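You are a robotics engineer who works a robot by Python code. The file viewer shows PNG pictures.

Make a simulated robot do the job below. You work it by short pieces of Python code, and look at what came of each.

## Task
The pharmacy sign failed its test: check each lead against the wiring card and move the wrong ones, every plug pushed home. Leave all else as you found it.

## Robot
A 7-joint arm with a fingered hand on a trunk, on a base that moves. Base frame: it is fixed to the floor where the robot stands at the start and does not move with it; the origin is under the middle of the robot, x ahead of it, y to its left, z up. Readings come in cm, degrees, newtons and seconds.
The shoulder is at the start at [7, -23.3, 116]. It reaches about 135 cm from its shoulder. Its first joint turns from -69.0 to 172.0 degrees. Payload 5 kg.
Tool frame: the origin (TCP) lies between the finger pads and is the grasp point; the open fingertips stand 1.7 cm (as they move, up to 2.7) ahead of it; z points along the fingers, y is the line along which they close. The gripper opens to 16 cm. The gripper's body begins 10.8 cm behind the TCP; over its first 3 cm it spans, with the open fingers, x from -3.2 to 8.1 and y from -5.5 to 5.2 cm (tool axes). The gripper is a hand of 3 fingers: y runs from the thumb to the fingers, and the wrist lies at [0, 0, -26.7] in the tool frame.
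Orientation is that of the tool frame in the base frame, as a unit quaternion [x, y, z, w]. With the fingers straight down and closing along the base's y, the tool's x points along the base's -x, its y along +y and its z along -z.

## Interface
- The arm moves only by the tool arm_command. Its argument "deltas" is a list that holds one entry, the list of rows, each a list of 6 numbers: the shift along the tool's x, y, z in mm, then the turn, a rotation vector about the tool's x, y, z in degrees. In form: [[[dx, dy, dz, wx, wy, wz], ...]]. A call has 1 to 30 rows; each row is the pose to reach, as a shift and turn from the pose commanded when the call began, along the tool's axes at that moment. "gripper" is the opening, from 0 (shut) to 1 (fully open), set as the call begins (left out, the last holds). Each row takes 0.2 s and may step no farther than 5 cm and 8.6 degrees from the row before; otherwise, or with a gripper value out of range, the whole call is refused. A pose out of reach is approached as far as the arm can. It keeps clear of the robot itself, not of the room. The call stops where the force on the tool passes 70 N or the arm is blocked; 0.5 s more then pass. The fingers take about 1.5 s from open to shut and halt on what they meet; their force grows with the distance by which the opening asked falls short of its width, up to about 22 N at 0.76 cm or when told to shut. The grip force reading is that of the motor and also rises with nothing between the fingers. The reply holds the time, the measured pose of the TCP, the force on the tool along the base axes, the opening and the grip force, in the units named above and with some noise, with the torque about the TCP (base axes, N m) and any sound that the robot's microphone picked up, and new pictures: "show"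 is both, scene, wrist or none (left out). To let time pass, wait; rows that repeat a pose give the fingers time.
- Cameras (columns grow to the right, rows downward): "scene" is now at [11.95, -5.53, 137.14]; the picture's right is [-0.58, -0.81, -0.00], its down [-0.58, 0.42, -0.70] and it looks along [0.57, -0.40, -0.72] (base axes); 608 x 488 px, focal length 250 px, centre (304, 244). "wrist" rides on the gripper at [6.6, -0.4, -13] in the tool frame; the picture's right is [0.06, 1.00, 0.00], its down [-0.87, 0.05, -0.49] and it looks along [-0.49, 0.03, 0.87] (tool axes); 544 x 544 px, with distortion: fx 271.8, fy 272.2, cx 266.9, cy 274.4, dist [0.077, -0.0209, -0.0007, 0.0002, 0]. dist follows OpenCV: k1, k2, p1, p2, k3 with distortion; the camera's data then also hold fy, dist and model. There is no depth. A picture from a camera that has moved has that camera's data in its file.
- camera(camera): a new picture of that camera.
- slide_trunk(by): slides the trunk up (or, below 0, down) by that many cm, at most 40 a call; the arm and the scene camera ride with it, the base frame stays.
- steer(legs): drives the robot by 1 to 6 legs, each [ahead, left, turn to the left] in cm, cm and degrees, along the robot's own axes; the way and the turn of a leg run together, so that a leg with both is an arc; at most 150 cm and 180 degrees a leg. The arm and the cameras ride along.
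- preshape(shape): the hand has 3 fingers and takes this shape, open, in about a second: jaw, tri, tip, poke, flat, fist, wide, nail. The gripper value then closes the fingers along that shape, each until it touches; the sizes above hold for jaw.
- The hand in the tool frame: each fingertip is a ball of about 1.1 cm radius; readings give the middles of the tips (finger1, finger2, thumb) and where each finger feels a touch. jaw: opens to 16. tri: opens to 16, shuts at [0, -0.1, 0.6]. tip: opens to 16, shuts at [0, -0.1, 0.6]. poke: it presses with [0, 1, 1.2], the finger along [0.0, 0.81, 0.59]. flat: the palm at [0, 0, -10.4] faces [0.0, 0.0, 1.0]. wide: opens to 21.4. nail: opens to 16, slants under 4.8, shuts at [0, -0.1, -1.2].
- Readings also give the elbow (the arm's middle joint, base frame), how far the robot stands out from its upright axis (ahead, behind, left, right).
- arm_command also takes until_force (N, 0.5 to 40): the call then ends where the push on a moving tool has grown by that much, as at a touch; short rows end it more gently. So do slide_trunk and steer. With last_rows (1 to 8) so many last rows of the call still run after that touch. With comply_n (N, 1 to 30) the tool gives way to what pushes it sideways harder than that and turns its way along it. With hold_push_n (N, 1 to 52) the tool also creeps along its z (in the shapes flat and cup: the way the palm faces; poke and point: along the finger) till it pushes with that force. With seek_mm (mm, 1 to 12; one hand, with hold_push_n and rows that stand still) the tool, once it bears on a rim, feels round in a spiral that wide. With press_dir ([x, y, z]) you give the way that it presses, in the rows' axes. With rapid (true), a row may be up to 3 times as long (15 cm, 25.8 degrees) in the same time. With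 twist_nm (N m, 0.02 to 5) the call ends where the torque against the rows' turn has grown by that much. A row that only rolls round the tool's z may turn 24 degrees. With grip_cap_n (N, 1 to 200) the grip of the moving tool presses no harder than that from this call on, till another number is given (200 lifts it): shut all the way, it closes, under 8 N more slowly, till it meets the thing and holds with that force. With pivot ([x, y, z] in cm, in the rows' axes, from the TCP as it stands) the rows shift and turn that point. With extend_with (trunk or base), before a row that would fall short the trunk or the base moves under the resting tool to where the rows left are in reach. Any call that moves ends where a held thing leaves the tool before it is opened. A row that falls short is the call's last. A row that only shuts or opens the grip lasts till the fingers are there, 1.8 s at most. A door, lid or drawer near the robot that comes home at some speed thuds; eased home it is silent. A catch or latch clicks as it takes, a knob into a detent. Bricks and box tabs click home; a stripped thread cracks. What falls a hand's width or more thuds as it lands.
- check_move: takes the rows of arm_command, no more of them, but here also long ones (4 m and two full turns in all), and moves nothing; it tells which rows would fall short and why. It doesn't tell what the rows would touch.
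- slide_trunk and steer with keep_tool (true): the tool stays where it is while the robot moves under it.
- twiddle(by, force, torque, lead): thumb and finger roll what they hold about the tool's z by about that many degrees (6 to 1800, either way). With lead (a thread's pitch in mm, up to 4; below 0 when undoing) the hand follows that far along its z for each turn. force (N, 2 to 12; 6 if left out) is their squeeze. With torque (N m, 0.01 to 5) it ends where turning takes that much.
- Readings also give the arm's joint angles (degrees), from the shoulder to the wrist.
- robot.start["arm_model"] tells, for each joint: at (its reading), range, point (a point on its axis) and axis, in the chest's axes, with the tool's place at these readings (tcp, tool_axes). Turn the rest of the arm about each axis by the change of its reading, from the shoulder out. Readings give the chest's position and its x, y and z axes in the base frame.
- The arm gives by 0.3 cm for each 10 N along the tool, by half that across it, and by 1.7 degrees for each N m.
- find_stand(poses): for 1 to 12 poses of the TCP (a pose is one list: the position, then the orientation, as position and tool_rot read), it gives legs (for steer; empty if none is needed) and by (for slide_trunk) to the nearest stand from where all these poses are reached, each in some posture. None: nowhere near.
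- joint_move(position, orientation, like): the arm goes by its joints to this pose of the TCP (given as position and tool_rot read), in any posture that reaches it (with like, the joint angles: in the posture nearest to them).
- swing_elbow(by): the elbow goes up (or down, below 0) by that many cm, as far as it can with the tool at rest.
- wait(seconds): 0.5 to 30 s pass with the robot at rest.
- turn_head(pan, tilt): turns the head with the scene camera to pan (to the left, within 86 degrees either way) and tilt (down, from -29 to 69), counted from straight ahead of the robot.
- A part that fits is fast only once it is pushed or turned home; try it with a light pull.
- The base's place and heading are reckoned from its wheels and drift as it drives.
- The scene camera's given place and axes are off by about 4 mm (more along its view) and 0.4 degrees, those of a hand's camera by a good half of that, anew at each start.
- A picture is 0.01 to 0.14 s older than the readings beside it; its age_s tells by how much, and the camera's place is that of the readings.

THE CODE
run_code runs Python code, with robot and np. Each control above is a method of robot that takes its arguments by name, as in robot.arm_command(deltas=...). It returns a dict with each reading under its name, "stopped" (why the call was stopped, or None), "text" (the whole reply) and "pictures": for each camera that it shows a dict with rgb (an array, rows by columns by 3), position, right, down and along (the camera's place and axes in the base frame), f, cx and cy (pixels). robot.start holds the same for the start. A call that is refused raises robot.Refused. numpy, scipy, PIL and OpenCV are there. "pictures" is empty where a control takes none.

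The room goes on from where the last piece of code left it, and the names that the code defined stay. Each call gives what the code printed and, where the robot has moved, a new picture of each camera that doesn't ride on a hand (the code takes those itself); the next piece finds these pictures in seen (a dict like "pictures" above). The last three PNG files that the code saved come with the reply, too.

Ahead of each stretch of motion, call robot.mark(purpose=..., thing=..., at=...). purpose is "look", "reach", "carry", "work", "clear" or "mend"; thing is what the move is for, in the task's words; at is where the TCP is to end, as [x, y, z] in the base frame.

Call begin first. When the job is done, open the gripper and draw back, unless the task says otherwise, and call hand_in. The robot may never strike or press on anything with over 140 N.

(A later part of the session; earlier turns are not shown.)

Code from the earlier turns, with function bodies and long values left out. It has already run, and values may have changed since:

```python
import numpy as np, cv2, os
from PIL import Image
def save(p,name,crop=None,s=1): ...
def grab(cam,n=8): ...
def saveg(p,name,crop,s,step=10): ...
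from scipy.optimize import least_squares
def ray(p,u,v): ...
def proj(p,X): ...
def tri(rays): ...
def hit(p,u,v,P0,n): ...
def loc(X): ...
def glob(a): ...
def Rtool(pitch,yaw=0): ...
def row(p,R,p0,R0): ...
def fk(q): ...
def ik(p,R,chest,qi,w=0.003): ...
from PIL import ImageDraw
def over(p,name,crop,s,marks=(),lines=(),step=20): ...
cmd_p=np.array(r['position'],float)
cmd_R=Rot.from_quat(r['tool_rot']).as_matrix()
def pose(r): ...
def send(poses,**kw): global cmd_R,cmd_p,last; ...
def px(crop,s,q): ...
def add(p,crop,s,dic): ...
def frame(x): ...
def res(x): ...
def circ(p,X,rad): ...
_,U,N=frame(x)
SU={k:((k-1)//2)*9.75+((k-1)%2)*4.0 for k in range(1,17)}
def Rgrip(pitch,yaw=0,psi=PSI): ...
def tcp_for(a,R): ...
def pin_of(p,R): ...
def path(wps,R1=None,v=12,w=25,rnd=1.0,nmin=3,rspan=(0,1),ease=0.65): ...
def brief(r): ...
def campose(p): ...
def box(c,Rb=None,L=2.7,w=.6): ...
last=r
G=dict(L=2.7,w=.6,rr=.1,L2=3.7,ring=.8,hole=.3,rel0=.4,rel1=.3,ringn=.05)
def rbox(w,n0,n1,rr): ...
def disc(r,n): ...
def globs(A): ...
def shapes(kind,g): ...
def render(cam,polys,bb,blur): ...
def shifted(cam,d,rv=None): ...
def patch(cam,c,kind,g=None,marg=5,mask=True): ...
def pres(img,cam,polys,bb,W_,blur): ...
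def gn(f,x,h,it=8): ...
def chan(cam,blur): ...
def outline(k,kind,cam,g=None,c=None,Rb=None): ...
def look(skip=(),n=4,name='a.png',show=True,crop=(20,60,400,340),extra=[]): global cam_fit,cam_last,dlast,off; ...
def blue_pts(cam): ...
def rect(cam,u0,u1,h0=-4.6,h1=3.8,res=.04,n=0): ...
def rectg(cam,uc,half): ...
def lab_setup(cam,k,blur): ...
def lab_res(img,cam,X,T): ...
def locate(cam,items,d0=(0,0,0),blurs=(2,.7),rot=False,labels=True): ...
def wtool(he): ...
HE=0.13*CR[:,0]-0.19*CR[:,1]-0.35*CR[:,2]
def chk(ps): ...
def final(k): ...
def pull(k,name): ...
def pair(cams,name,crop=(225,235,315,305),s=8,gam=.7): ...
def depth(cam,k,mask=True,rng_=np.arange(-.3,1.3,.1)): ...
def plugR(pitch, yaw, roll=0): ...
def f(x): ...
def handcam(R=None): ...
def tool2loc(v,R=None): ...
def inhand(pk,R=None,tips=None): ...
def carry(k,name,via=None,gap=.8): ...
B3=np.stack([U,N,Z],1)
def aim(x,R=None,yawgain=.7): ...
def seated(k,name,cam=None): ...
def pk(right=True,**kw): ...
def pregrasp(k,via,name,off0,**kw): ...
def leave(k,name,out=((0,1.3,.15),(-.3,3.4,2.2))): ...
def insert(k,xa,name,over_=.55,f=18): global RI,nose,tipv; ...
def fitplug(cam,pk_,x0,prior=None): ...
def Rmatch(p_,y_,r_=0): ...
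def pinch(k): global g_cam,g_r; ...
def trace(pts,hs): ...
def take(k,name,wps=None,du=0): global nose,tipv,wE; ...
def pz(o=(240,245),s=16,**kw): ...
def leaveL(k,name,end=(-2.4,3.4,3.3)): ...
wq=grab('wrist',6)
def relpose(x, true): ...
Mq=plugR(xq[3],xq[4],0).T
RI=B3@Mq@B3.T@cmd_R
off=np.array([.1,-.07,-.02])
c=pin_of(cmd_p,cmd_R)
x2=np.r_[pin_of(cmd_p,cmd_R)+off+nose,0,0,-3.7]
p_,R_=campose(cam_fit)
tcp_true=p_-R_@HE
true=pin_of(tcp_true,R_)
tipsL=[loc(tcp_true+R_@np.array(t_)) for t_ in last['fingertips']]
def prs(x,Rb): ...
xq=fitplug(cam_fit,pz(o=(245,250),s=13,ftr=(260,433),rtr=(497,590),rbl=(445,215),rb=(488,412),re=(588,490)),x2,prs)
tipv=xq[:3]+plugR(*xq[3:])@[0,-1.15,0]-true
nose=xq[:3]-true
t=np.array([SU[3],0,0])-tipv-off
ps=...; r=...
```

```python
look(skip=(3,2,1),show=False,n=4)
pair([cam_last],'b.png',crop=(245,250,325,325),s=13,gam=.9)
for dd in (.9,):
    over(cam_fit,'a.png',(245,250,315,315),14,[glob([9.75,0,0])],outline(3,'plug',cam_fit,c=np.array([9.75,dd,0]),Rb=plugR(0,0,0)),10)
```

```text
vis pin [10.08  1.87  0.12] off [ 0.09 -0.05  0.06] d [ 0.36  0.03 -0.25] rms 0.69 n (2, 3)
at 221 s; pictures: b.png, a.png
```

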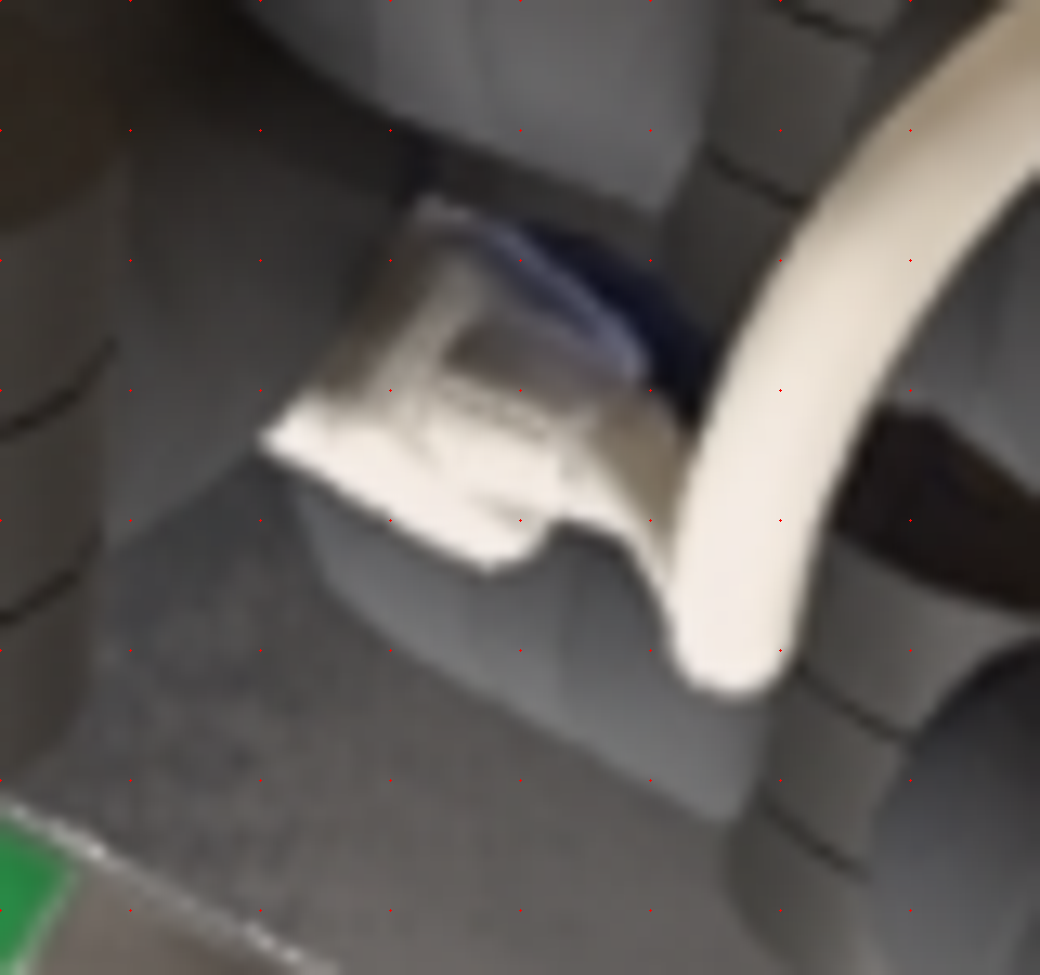

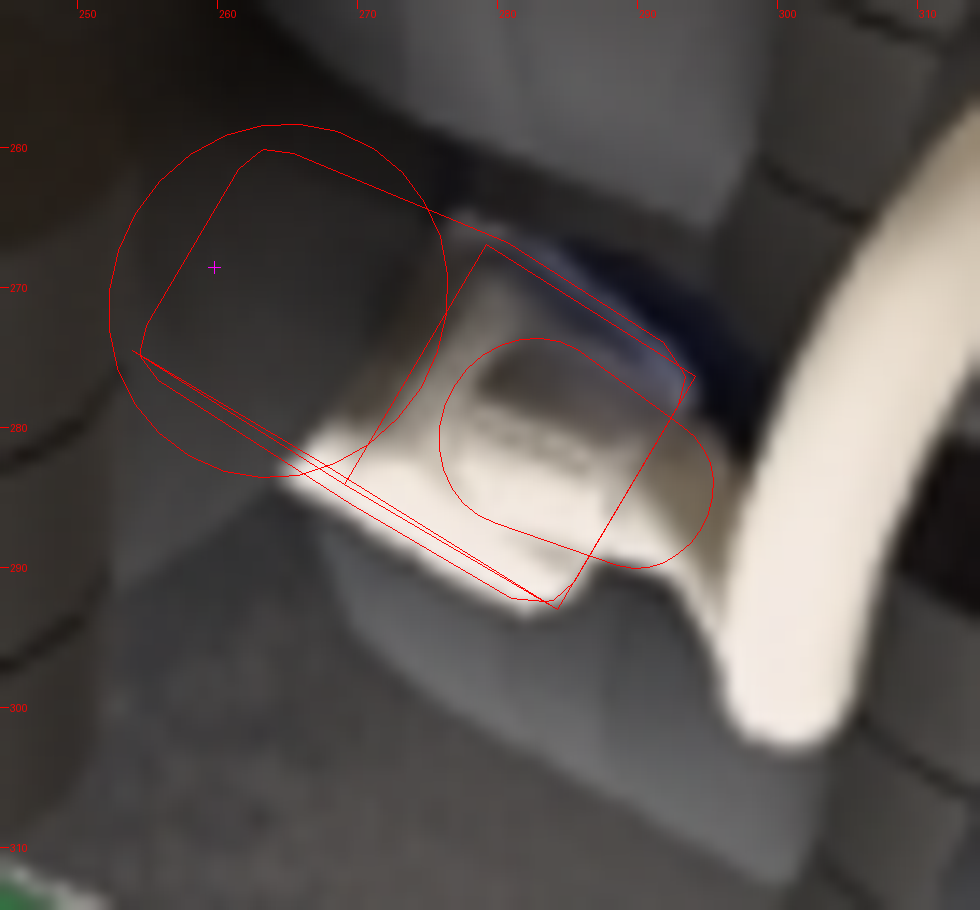

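```python
p_,R_=campose(cam_fit); tcp_true=p_-R_@HE; true=pin_of(tcp_true,R_)
tipsL=[loc(tcp_true+R_@np.array(t_)) for t_ in last['fingertips']]
xq=fitplug(cam_fit,pz(o=(245,250),s=13,ftr=(260,437),rtr=(512,574),rbl=(462,212),rbr=(657,362),rb=(503,395),re=(610,455)),xq,prs)
tp=xq[:3]+plugR(*xq[3:])@[0,-1.15,0]
assert abs(tp[0]-9.75)<.2 and abs(tp[2])<.22
c=pin_of(cmd_p,cmd_R)
r=send(path([c+[0,-.45,0]],RI,v=.9,rnd=0,ease=0),until_force=7)
look(skip=(3,2,1),show=False,n=2); w3=cam_last
pair([w3],'b.png',crop=(245,250,325,325),s=10,gam=.9)
```

```text
nose [9.84 0.99 0.06] pitch,yaw,roll [-1.75 -1.25 -5.01] tip [ 9.86 -0.16  0.1 ] grip pt [9.8  2.79 0.01] rms 0.4331229765776899
t 222.0 pin [9.87 1.64 0.15] cmd [9.99 1.47 0.05] dR [ 0.01 -0.16  0.28] F [1.36 5.99 1.1 ] open 0.0 grip 21.6 elbow [55. 36. 36.] stop None
     fingertips: [[1.52, 0.55, 0.49], [-1.51, 1.25, 0.76], [0.01, -0.53, 0.28]]
     touch: [-, [-1.18, 0.92, 0.61], [0.01, 0.1, 0.42]]
     joint angles: [71.9, 81.9, -122.2, 131.5, 44.3, -59.4, -52.4]
vis pin [9.99 1.61 0.16] off [0.01 0.14 0.11] d [ 0.17  0.06 -0.07] rms 0.70 n (2, 3)
at 222 s; pictures: scene, b.png
```

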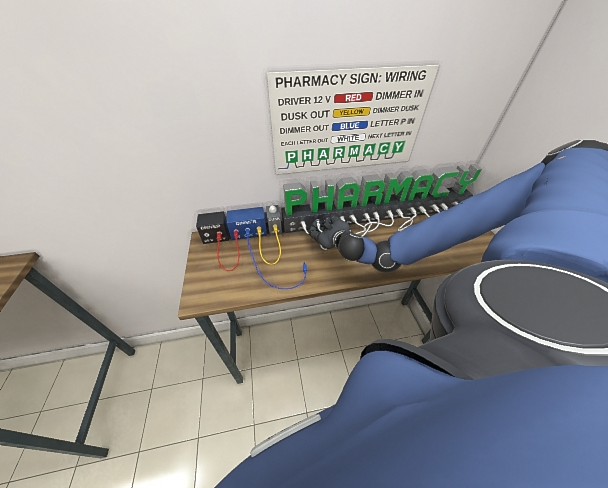

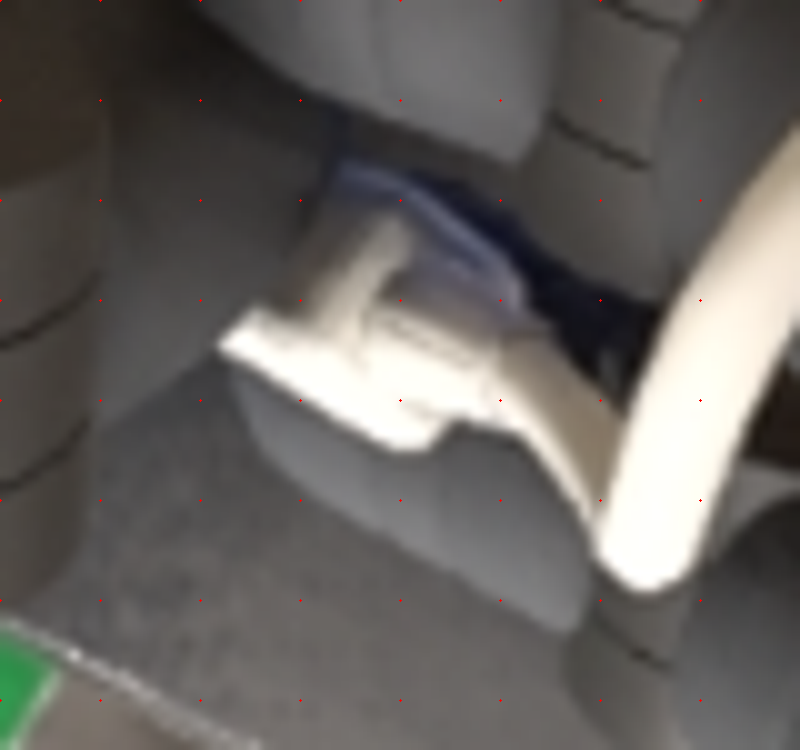

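```python
look(skip=(3,2,1),show=False,n=5)
p_,R_=campose(cam_fit); tcp_true=p_-R_@HE; true=pin_of(tcp_true,R_)
tipsL=[loc(tcp_true+R_@np.array(t_)) for t_ in last['fingertips']]; print(tipsL)
pq=pz(o=(245,250),s=10,ftr=(218,345),rtr=(422,453),rbl=(385,165),rbr=(535,287),rb=(420,310),re=(515,365))
xq=fitplug(cam_fit,pq,xq,prs); print([(plugR(*xq[3:]).T@(t_-xq[:3])).round(2) for t_ in tipsL])
for n0 in (0,-.3,-.6):
    x=fitplug(cam_fit,pq,xq,lambda x,Rb,n0=n0:[((x[:3]+Rb@[0,-1.15,0])[1]-n0)/.02])
over(cam_fit,'a.png',(245,250,315,315),14,[glob([9.75,0,0])],outline(3,'plug',cam_fit,c=xq[:3],Rb=plugR(*xq[3:])),10)
sc=grab('scene',8); 
over(sc,'b.png',(295,205,345,245),24,[],[],10)
```

```text
vis pin [9.99 1.62 0.16] off [0.   0.15 0.11] d [ 0.17  0.07 -0.07] rms 0.71 n (2, 3)
[array([10.81,  2.6 , -1.79]), array([8.52, 1.66, 0.1 ]), array([10.88,  1.97, -0.04])]
nose [9.74 1.02 0.09] pitch,yaw,roll [-2.06 -1.83 -5.22] tip [ 9.78 -0.13  0.13] grip pt [9.68 2.81 0.03] rms 0.6087934187803028
[array([ 1.28,  1.62, -1.72]), array([-1.2 ,  0.68, -0.08]), array([1.17, 0.92, 0.01])]
nose [9.82 1.15 0.09] pitch,yaw,roll [-1.93 -1.91 -4.98] tip [9.86 0.   0.13] grip pt [9.76 2.95 0.03] rms 0.5534755317955113
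nose [9.68 0.85 0.09] pitch,yaw,roll [-2.22 -2.35 -5.13] tip [ 9.73 -0.3   0.14] grip pt [9.6  2.65 0.02] rms 0.6635492338641263
nose [9.54 0.55 0.09] pitch,yaw,roll [-2.5  -2.78 -5.28] tip [ 9.59 -0.6   0.14] grip pt [9.45 2.35 0.01] rms 0.7858368255365757
at 222 s; pictures: a.png, b.png
```

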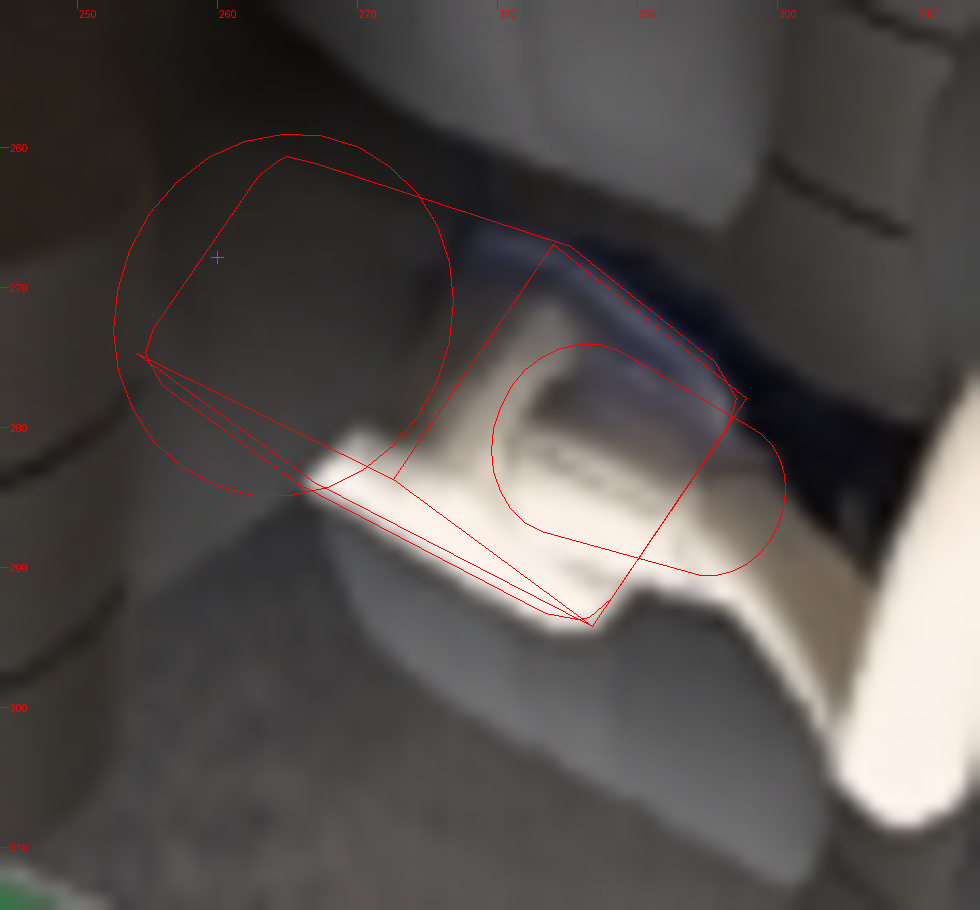

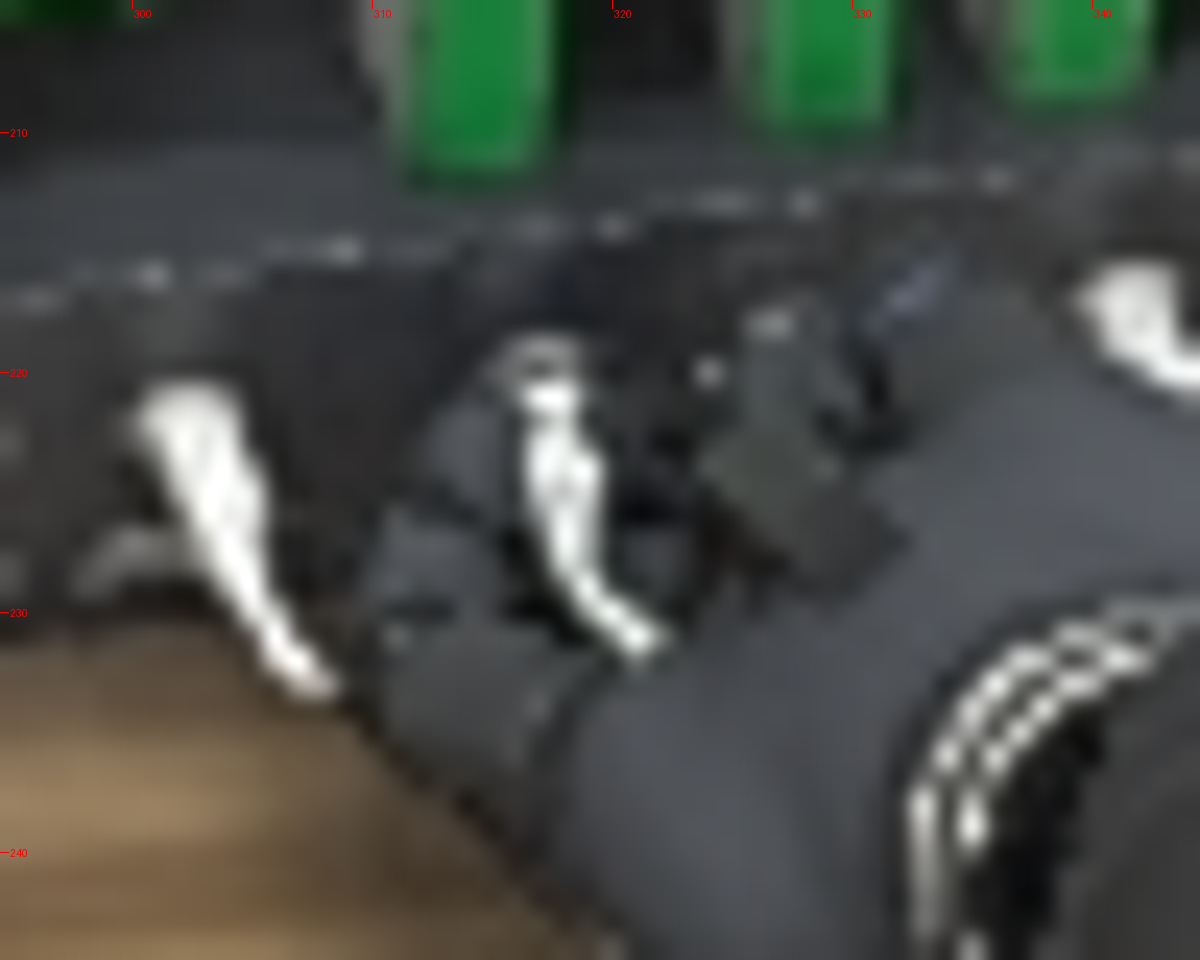

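```python
from scipy.ndimage import map_coordinates
sc=grab('scene',16); g=sc['rgb'].astype(float).min(2)
def rect(cam,g,u0,h0,du=np.arange(-2.5,2.51,.05),dn=np.arange(-2,7,.05)):
    uu,nn=np.meshgrid(du,dn); X=globs(np.stack([u0+uu.ravel(),nn.ravel(),np.full(uu.size,h0)],1)); q=proj(cam,X)
    return map_coordinates(g,[q[:,1],q[:,0]],order=3).reshape(uu.shape)
ims=[rect(sc,g,SU[k_],0.) for k_ in (1,2,3,5,6)]
im=Image.fromarray(np.clip(np.hstack(ims),0,255).astype(np.uint8)).convert('RGB'); im=im.resize((im.width*3,im.height*3),Image.BICUBIC)
d=ImageDraw.Draw(im)
for n_ in range(-2,7):
    y=(n_+2)*60
    for x in range(0,im.width,30): d.point([(x,y),(x+1,y)],fill=(255,0,0))
    d.text((2,y),str(n_),fill=(255,255,0))
im.save('a.png')
for k_,I in zip((1,2,3,5,6),ims):
    w=np.clip(I[:,25:80]-70,0,None).sum(1)*.05/170
    print(k_,np.round(w[::5][:28],2))
```

```text
1 [0.66 0.72 0.77 0.8  0.66 0.32 0.03 0.   0.   0.   0.   0.05 0.24 0.45 0.48 0.41 0.27 0.14 0.02 0.   0.   0.   0.   0.01 0.   0.   0.   0.02]
2 [0.83 1.16 1.34 1.38 1.32 1.25 1.24 1.27 1.33 1.35 1.31 1.23 1.14 1.09 1.04 0.99 0.9  0.79 0.69 0.6  0.55 0.55 0.52 0.5  0.56 0.65 0.63 0.48]
3 [0.36 0.28 0.32 0.63 0.91 0.84 0.59 0.5  0.64 0.85 1.03 1.14 1.11 0.96 0.83 0.76 0.73 0.7  0.65 0.58 0.49 0.44 0.44 0.47 0.54 0.6  0.61 0.61]
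5 [0.89 1.14 1.2  1.14 1.09 1.11 1.14 1.11 1.03 0.96 0.77 0.44 0.21 0.19 0.25 0.3  0.27 0.23 0.24 0.25 0.26 0.26 0.26 0.25 0.23 0.21 0.19 0.16]
6 [1.03 1.33 1.45 1.48 1.47 1.44 1.4  1.4  1.4  1.4  1.36 1.23 1.03 0.89 0.84 0.8  0.74 0.77 0.71 0.7  0.77 0.83 0.88 0.88 0.6  0.28 0.18 0.08]
at 222 s; pictures: a.png
```

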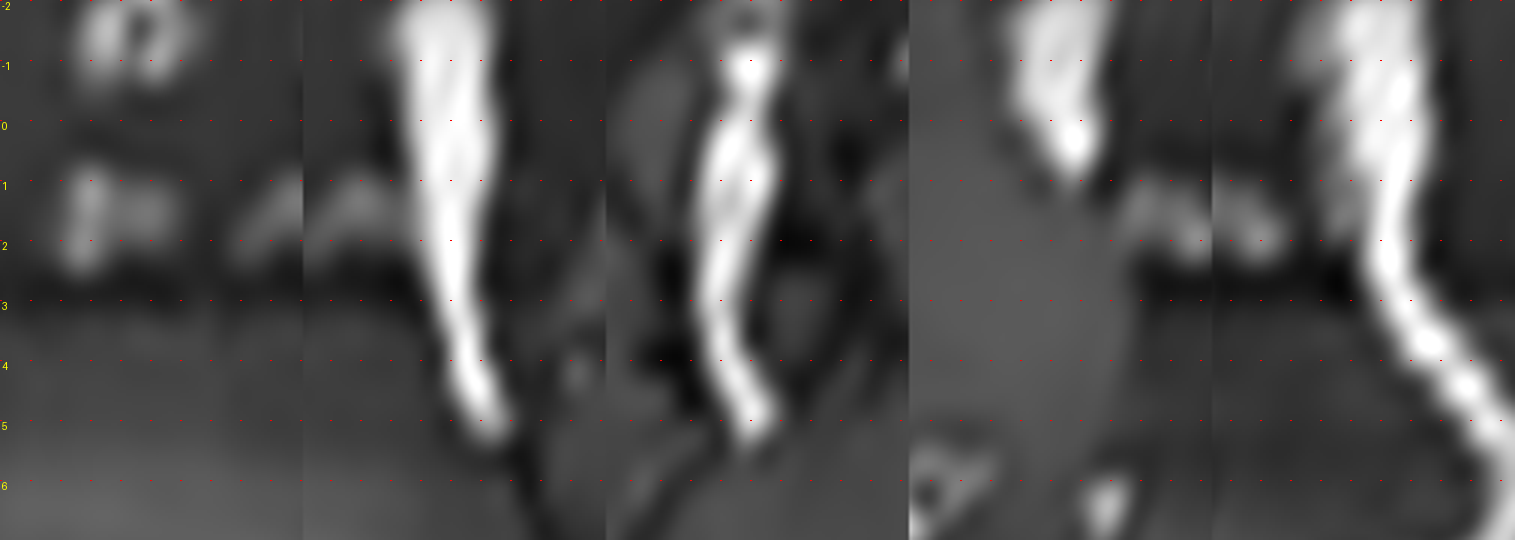

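```python
Mq=plugR(-1.0,-5.5,0).T
RI=B3@Mq@B3.T@cmd_R
c=pin_of(cmd_p,cmd_R); print(c)
robot.mark(purpose='mend',thing='square the white plug and feed it into H IN',at=list(map(float,tcp_for(c+[0,-.3,0],RI))))
ps=path([c+[-.04,.42,-.06]],RI,v=1,w=10,nmin=3,rspan=(.2,1))
p0,R0=cmd_p.copy(),cmd_R.copy()
ps+= [(ps[-1][0]-d_*N,RI) for d_ in (.1,.25,.42,.6,.78)]
r=send(chk(ps),until_force=7)
look(skip=(3,2,1),show=False,n=3)
pair([w3,cam_last],'b.png',crop=(245,250,325,325),s=9,gam=.9)
def sceneprof(ks,name):
    sc=grab('scene',12); g=sc['rgb'].astype(float).min(2)
    ims=[rect(sc,g,SU[k_],0.,dn=np.arange(-3,6,.05)) for k_ in ks]
    im=Image.fromarray(np.clip(np.hstack(ims),0,255).astype(np.uint8)).convert('RGB'); im=im.resize((im.width*3,im.height*3),Image.BICUBIC)
    d=ImageDraw.Draw(im)
    for n_ in range(-3,6):
        y=(n_+3)*60
        for x in range(0,im.width,30): d.point([(x,y),(x+1,y)],fill=(255,0,0))
        d.text((2,y),str(n_),fill=(255,255,0))
    im.save(name)
sceneprof((1,2,3,6),'a.png')
```

```text
[9.99 1.47 0.05]
t 224.4 pin [9.87 1.65 0.01] cmd [9.87 1.65 0.01] dR [0. 0. 0.] F [1.55 0.71 0.5 ] open 0.0 grip 21.8 elbow [58. 39. 38.] stop stopped in row 9: the force on the tool changed by as much as was asked; the commanded pose now lies on the row's line, as far along as the tool got
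     fingertips: [[1.48, 0.4, 0.42], [-1.44, 1.23, 0.64], [0.01, -0.53, 0.28]]
     touch: [-, [-1.21, 0.92, 0.72], [0.05, 0.02, 0.4]]
     joint angles: [73.7, 86.1, -120.6, 131.2, 31.2, -52.6, -45.3]
     stopped in row 9: the force on the tool changed by as much as was asked; the commanded pose now lies on the row's line, as far along as the tool got
vis pin [10.03  1.55  0.15] off [ 0.15 -0.1   0.14] d [ 0.35  0.06 -0.27] rms 0.62 n (2, 3)
at 224 s; pictures: scene, b.png, a.png
```

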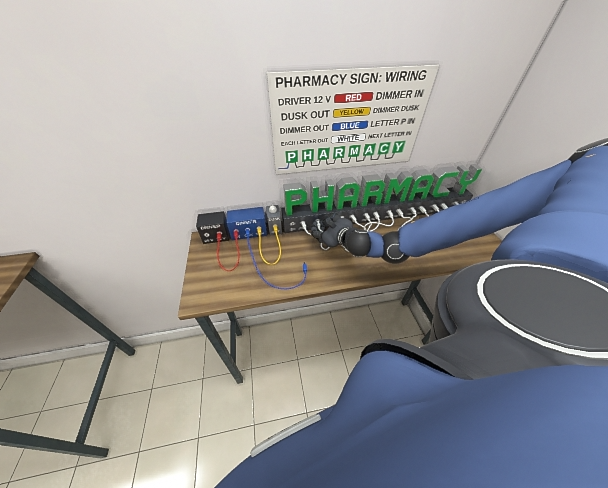

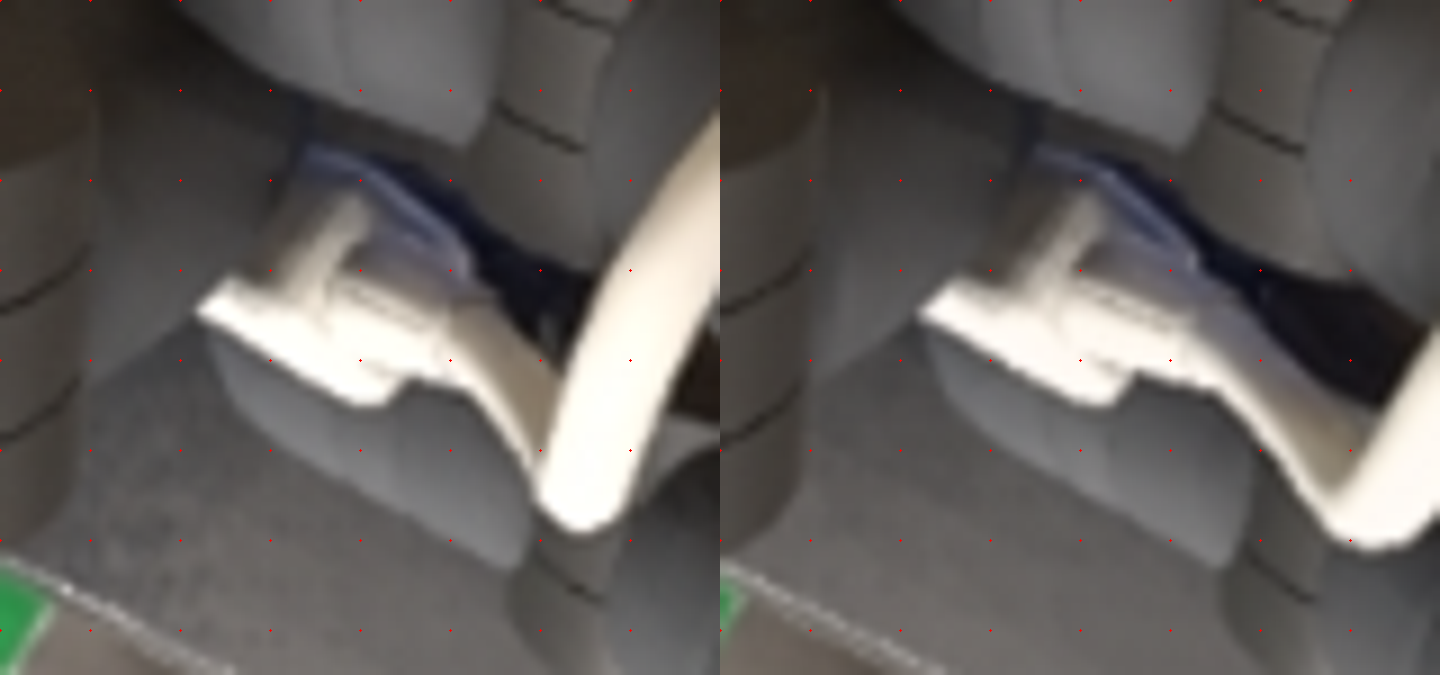

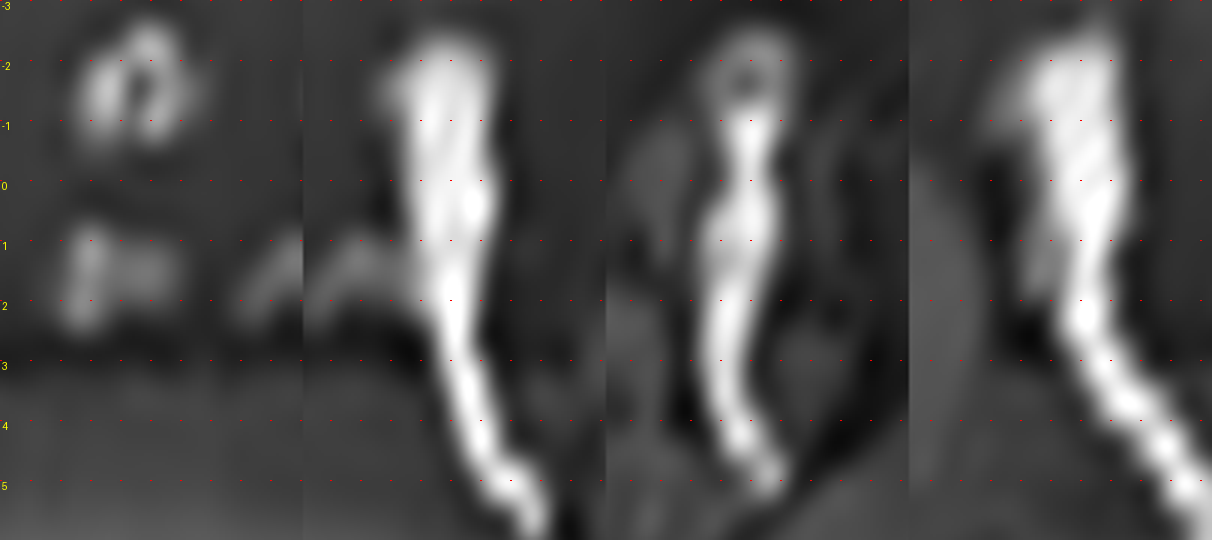

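```python
look(skip=(3,2,1),show=False,n=6)
p_,R_=campose(cam_fit); tcp_true=p_-R_@HE; true=pin_of(tcp_true,R_)
tipsL=[loc(tcp_true+R_@np.array(t_)) for t_ in last['fingertips']]; print(tipsL)
pair([cam_last],'b.png',crop=(260,258,310,303),s=20,gam=1.0)
print(G)
```

```text
vis pin [10.03  1.55  0.15] off [ 0.15 -0.1   0.14] d [ 0.34  0.06 -0.27] rms 0.62 n (2, 3)
[array([11.05,  2.48, -1.65]), array([8.65, 1.84, 0.1 ]), array([10.95,  1.82, -0.05])]
{'L': 2.78, 'w': 0.57, 'rr': 0.18, 'L2': 3.8, 'ring': 0.79, 'hole': 0.3, 'rel0': 0.36, 'rel1': 0.27, 'ringn': 0.03}
at 224 s; pictures: b.png
```

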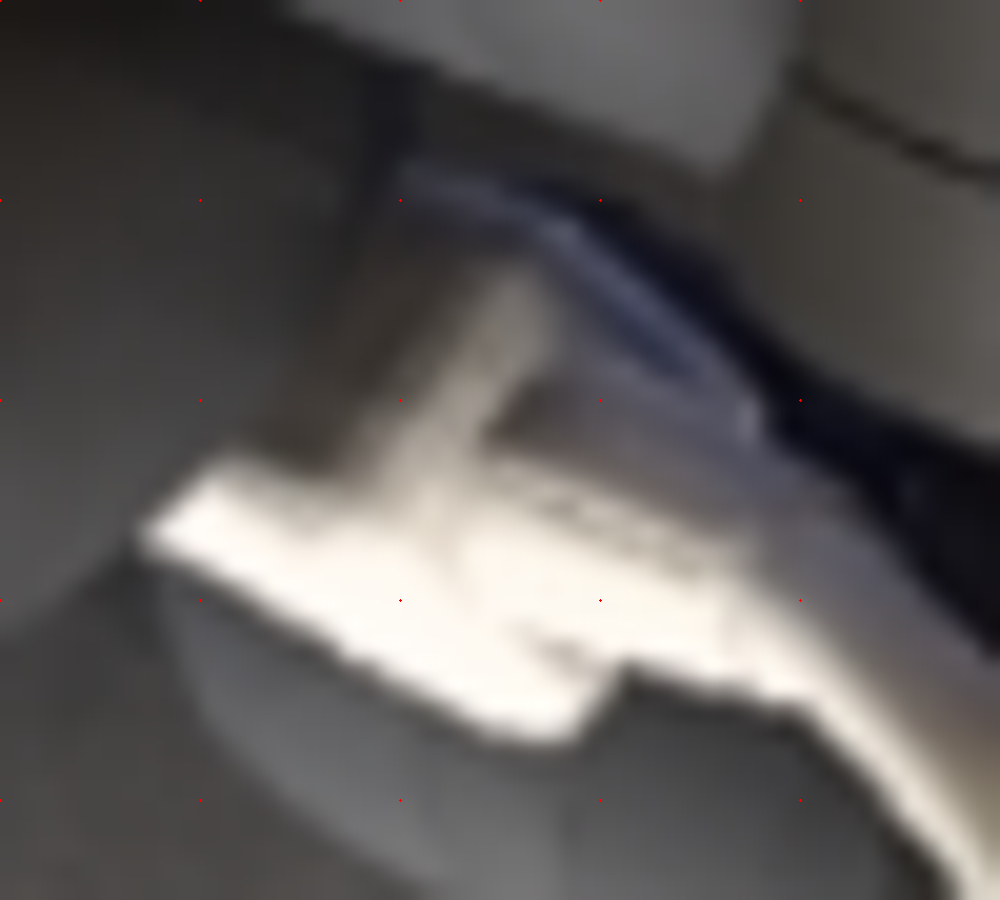

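```python
SH=shapes('free',G); BODY,REL=SH[0],SH[3]
def sdist(poly,pts):
    h=cv2.convexHull(poly.astype(np.float32))[:,0,:].astype(float); a=h; b=np.roll(h,-1,0); e=b-a
    out=[]
    for q in pts:
        t=np.clip(((q-a)*e).sum(1)/(e*e).sum(1),0,1); d=np.linalg.norm(a+t[:,None]*e-q,axis=1).min()
        cr=e[:,0]*(q-a)[:,1]-e[:,1]*(q-a)[:,0]; out.append(-d if (cr>=0).all() or (cr<=0).all() else d)
    return np.array(out)
def Z20(L,o=(260,258),s=20): return np.array(o)+np.array(L,float)/s-.5
def silfit(cam,x0,bp,rp,prior,lines=()):
    def f(x):
        Rb=plugR(*x[3:]); P=lambda S: proj(cam,globs(x[:3]+np.atleast_2d(S)@Rb.T))
        e=[sdist(P(BODY),bp)/.3]
        if len(rp): e.append(sdist(P(REL),rp)/.4)
        for (a,b),pts in lines:
            A,Bq=P(np.array([a,b])); nn=np.array([-(Bq-A)[1],(Bq-A)[0]]); nn/=np.linalg.norm(nn); e.append((pts-A)@nn/.7)
        return np.r_[np.concatenate(e),prior(x,Rb)]
    s=least_squares(f,x0,x_scale=[.1,.1,.1,2,2,2],diff_step=1e-3); x=s.x; Rb=plugR(*x[3:])
    cov=np.linalg.inv(s.jac.T@s.jac); tp=x[:3]+Rb@[0,-1.15,0]
    print('nose',x[:3],'ang',x[3:],'tip',tp,'rms %.2f'%np.sqrt(np.mean(s.fun**2)),'sd',np.sqrt(np.diag(cov)))
    return x
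bp=Z20([(150,548),(250,602),(350,660),(450,715),(500,738),(560,742),(590,712),(612,678),(765,420),(720,345),(650,280),(570,207),(500,183),(420,163)])
rp=Z20([(640,665),(720,688),(790,703),(780,445),(840,480)])
ln=[(((.52,.5,.52),(.52,2.6,.52)),Z20([(240,458),(320,487)])),(((.52,2.72,.4),(.52,2.72,-.4)),Z20([(365,440),(480,265)]))]
for wt in (1e3,.1,.04):
    def pr(x,Rb):
        a,b=[Rb.T@(t_-x[:3]) for t_ in tipsL[1:]]; return [(a[0]+b[0])/2/wt,(x[1]-1.1)/.08]
    xs=silfit(cam_fit,[9.8,1.1,.05,-1,-4,-5],bp,rp,pr,ln); print([(plugR(*xs[3:]).T@(t_-xs[:3])).round(2) for t_ in tipsL])
    if wt==.1: xq=xs
over(cam_fit,'a.png',(250,250,310,305),16,[glob([9.75,0,0])],outline(3,'free',cam_fit,c=xq[:3],Rb=plugR(*xq[3:])),10)
```

```text
nose [9.85 1.08 0.05] ang [ -0.66  -0.67 -12.2 ] tip [ 9.87 -0.07  0.06] rms 0.93 sd [0.11 0.06 0.02 0.47 2.02 1.39]
[array([ 1.54,  1.41, -1.39]), array([-1.18,  0.78, -0.2 ]), array([1.1 , 0.73, 0.15])]
nose [9.81 1.07 0.04] ang [ -0.54   0.29 -12.57] tip [ 9.8  -0.08  0.05] rms 0.93 sd [0.07 0.06 0.02 0.37 1.3  1.24]
[array([ 1.57,  1.43, -1.38]), array([-1.15,  0.76, -0.19]), array([1.13, 0.75, 0.17])]
nose [9.81 1.06 0.04] ang [ -0.58   0.04 -12.7 ] tip [ 9.81 -0.09  0.06] rms 0.93 sd [0.03 0.04 0.01 0.31 0.3  1.18]
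[array([ 1.58,  1.44, -1.37]), array([-1.15,  0.78, -0.2 ]), array([1.13, 0.76, 0.17])]
at 224 s; pictures: a.png
```

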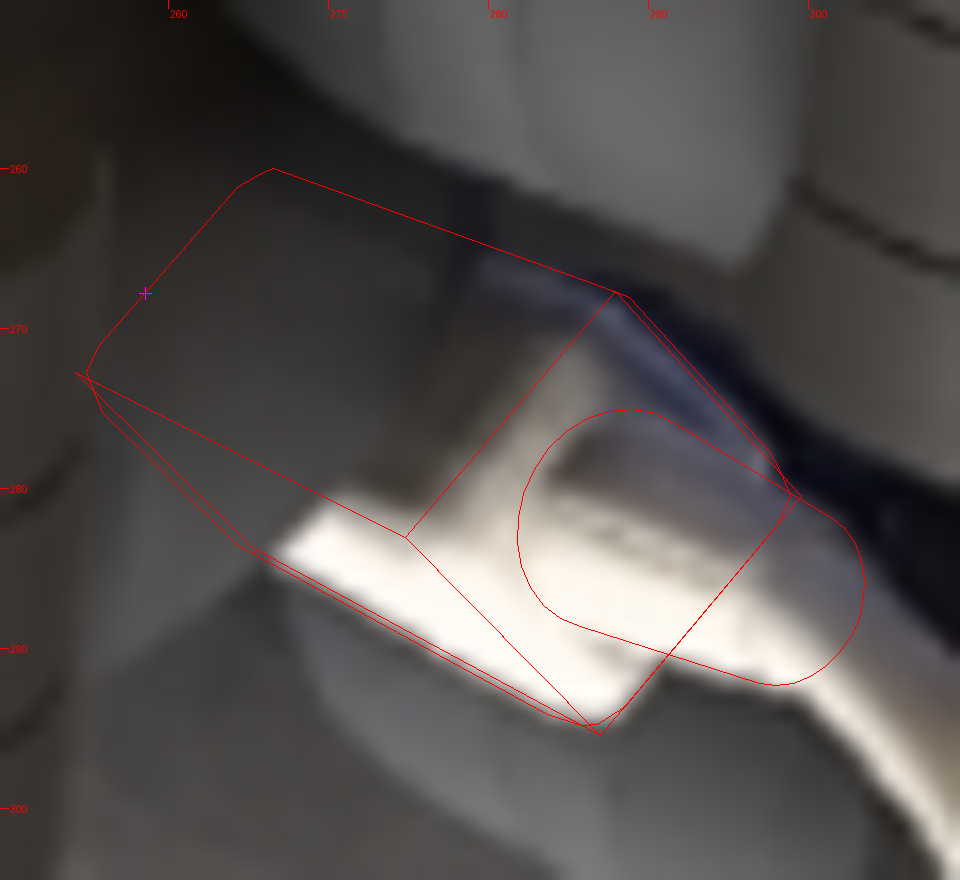

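```python
w4=cam_last
c=pin_of(cmd_p,cmd_R)
robot.mark(purpose='work',thing='push the white plug home in H IN',at=list(map(float,tcp_for(c+[0,-.7,0],RI))))
r=send(path([c+[-.02,-.72,-.03]],RI,v=.9,rnd=0,ease=0),until_force=14)
look(skip=(3,2,1),show=False,n=3)
pair([w4,cam_last],'b.png',crop=(245,250,325,325),s=9,gam=.9)
sceneprof((1,2,3,6),'a.png')
saveg(cam_last,'c.png',(140,140,420,400),4,20)
```

```text
t 225.8 pin [9.82 1.66 0.05] cmd [ 9.85  0.93 -0.02] dR [-0.09 -0.07  0.32] F [ 4.99 13.78  2.7 ] open 0.0 grip 21.8 elbow [57. 39. 38.] stop None
     fingertips: [[1.48, 0.4, 0.42], [-1.44, 1.23, 0.64], [0.0, -0.34, 0.31]]
     touch: [-, [-1.25, 1.02, 0.56], [0.0, 0.0, 0.33]]
     joint angles: [73.5, 85.8, -120.4, 130.8, 31.3, -52.2, -45.4]
vis pin [9.98 1.4  0.11] off [0.13 0.47 0.13] d [ 0.38  0.11 -0.17] rms 0.62 n (2, 3)
at 226 s; pictures: scene, b.png, a.png, c.png
```

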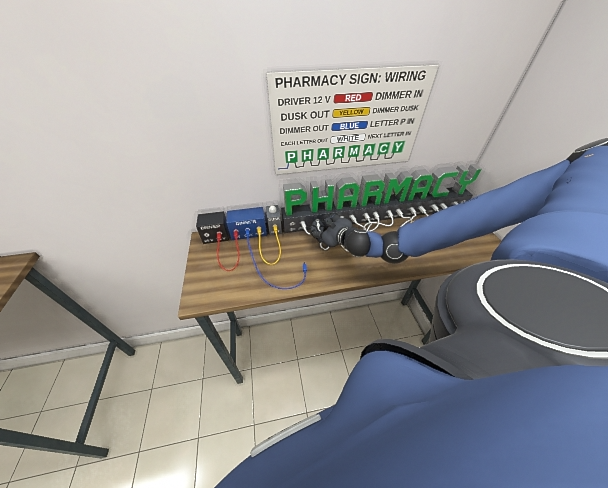

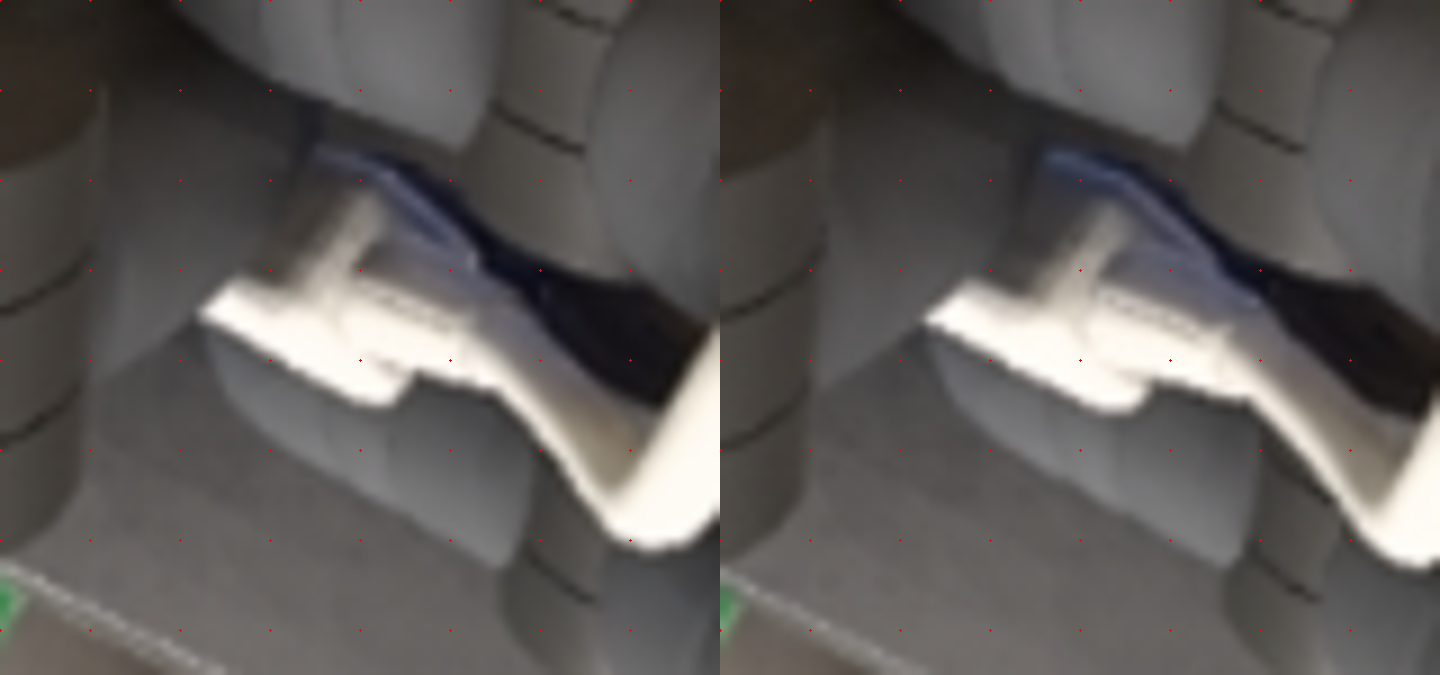

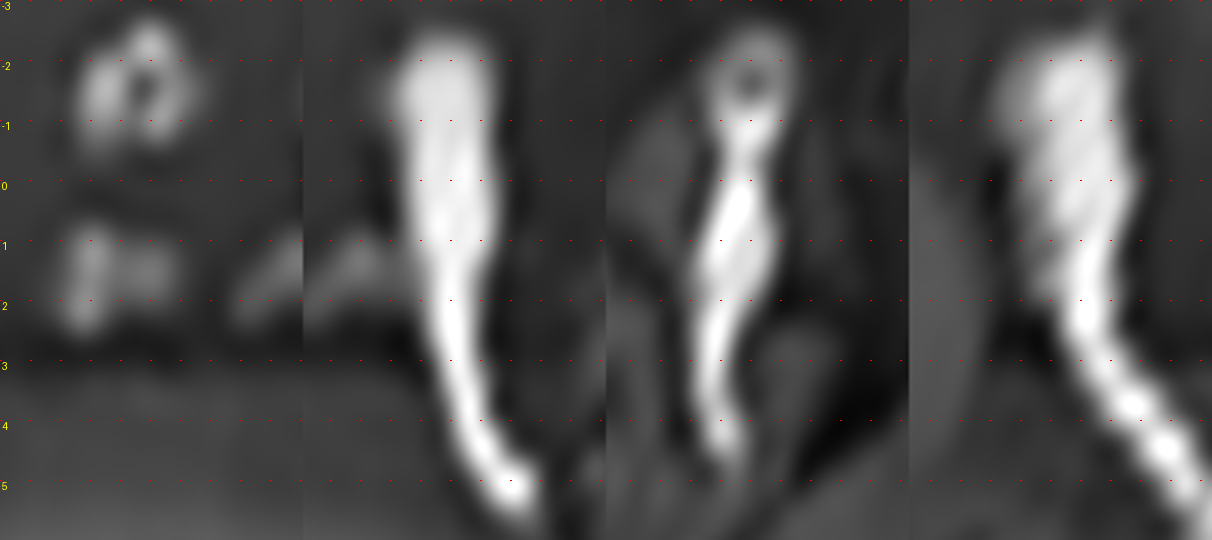

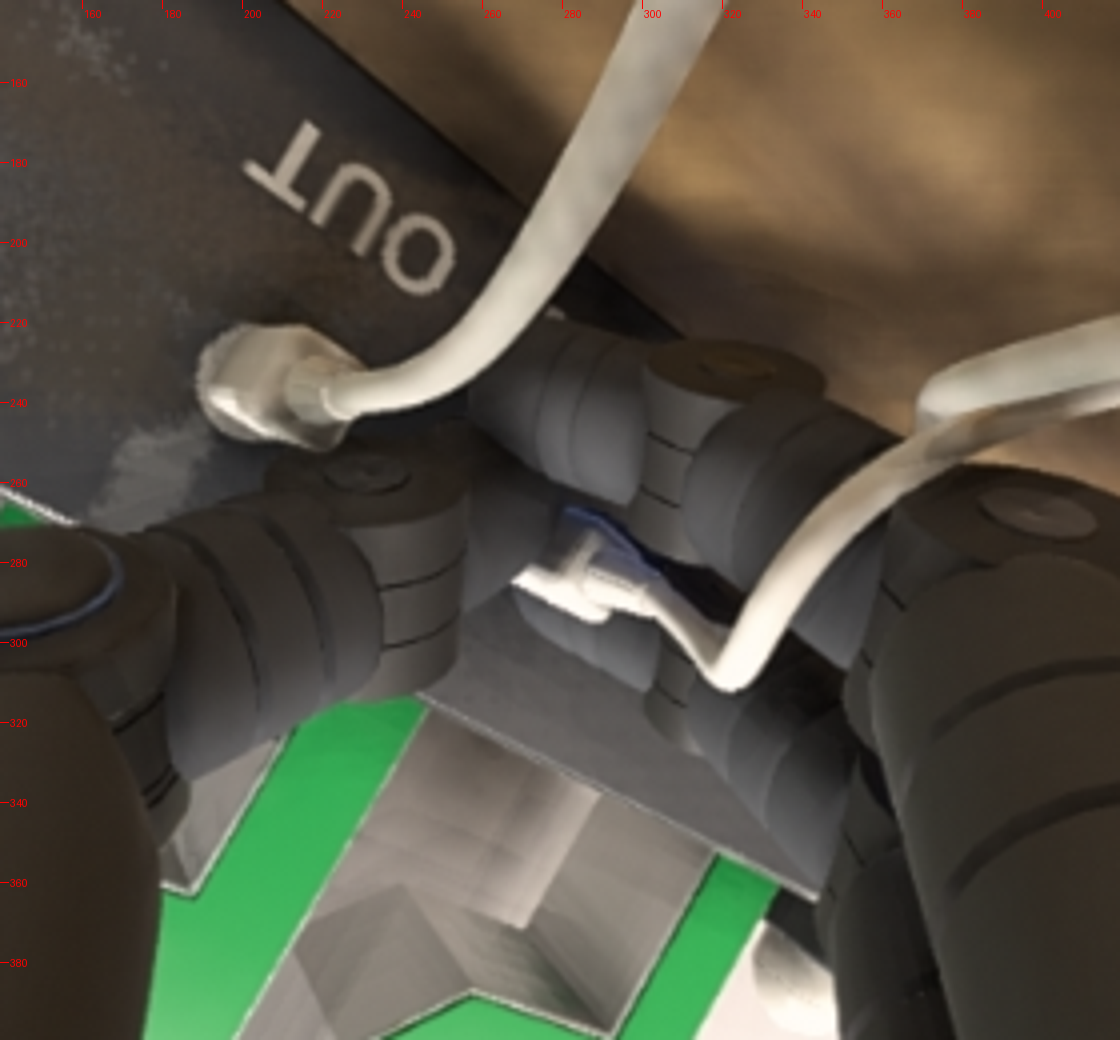

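```python
c=pin_of(cmd_p,cmd_R)
robot.mark(purpose='mend',thing='take the load off the white plug at H IN',at=list(map(float,tcp_for([c[0]-.1,2.05,0],RI))))
r=send(path([[c[0]-.1,2.05,-.03]],RI,v=2.5))
look(skip=(3,2,1),show=False,n=6); w5=cam_last
p_,R_=campose(cam_fit); tcp_true=p_-R_@HE; true=pin_of(tcp_true,R_)
tipsL=[loc(tcp_true+R_@np.array(t_)) for t_ in last['fingertips']]; print(tipsL)
pair([cam_last],'b.png',crop=(260,258,310,303),s=20,gam=1.6)
sceneprof((1,2,3,6),'a.png')
over(cam_fit,'c.png',(180,205,250,265),14,[],outline(4,'plug',cam_fit),10)
```

```text
t 226.7 pin [ 9.78  1.68 -0.14] cmd [ 9.75  2.05 -0.03] dR [-0.06 -0.34 -0.14] F [ 3.45 -6.57  3.1 ] open 0.0 grip 22.1 elbow [57. 38. 38.] stop None
     fingertips: [[1.48, 0.4, 0.42], [-1.44, 1.23, 0.64], [-0.02, -0.44, 0.35]]
     touch: [-, [-1.24, 0.85, 0.61], [-0.04, -0.03, 0.38]]
     joint angles: [72.8, 85.6, -120.5, 131.2, 33.5, -52.8, -46.9]
vis pin [9.93 1.62 0.08] off [ 0.18 -0.43  0.11] d [ 0.32  0.07 -0.2 ] rms 0.62 n (2, 3)
[array([10.95,  2.54, -1.73]), array([8.55, 1.9 , 0.03]), array([10.75,  1.85, -0.17])]
at 227 s; pictures: scene, b.png, a.png, c.png
```

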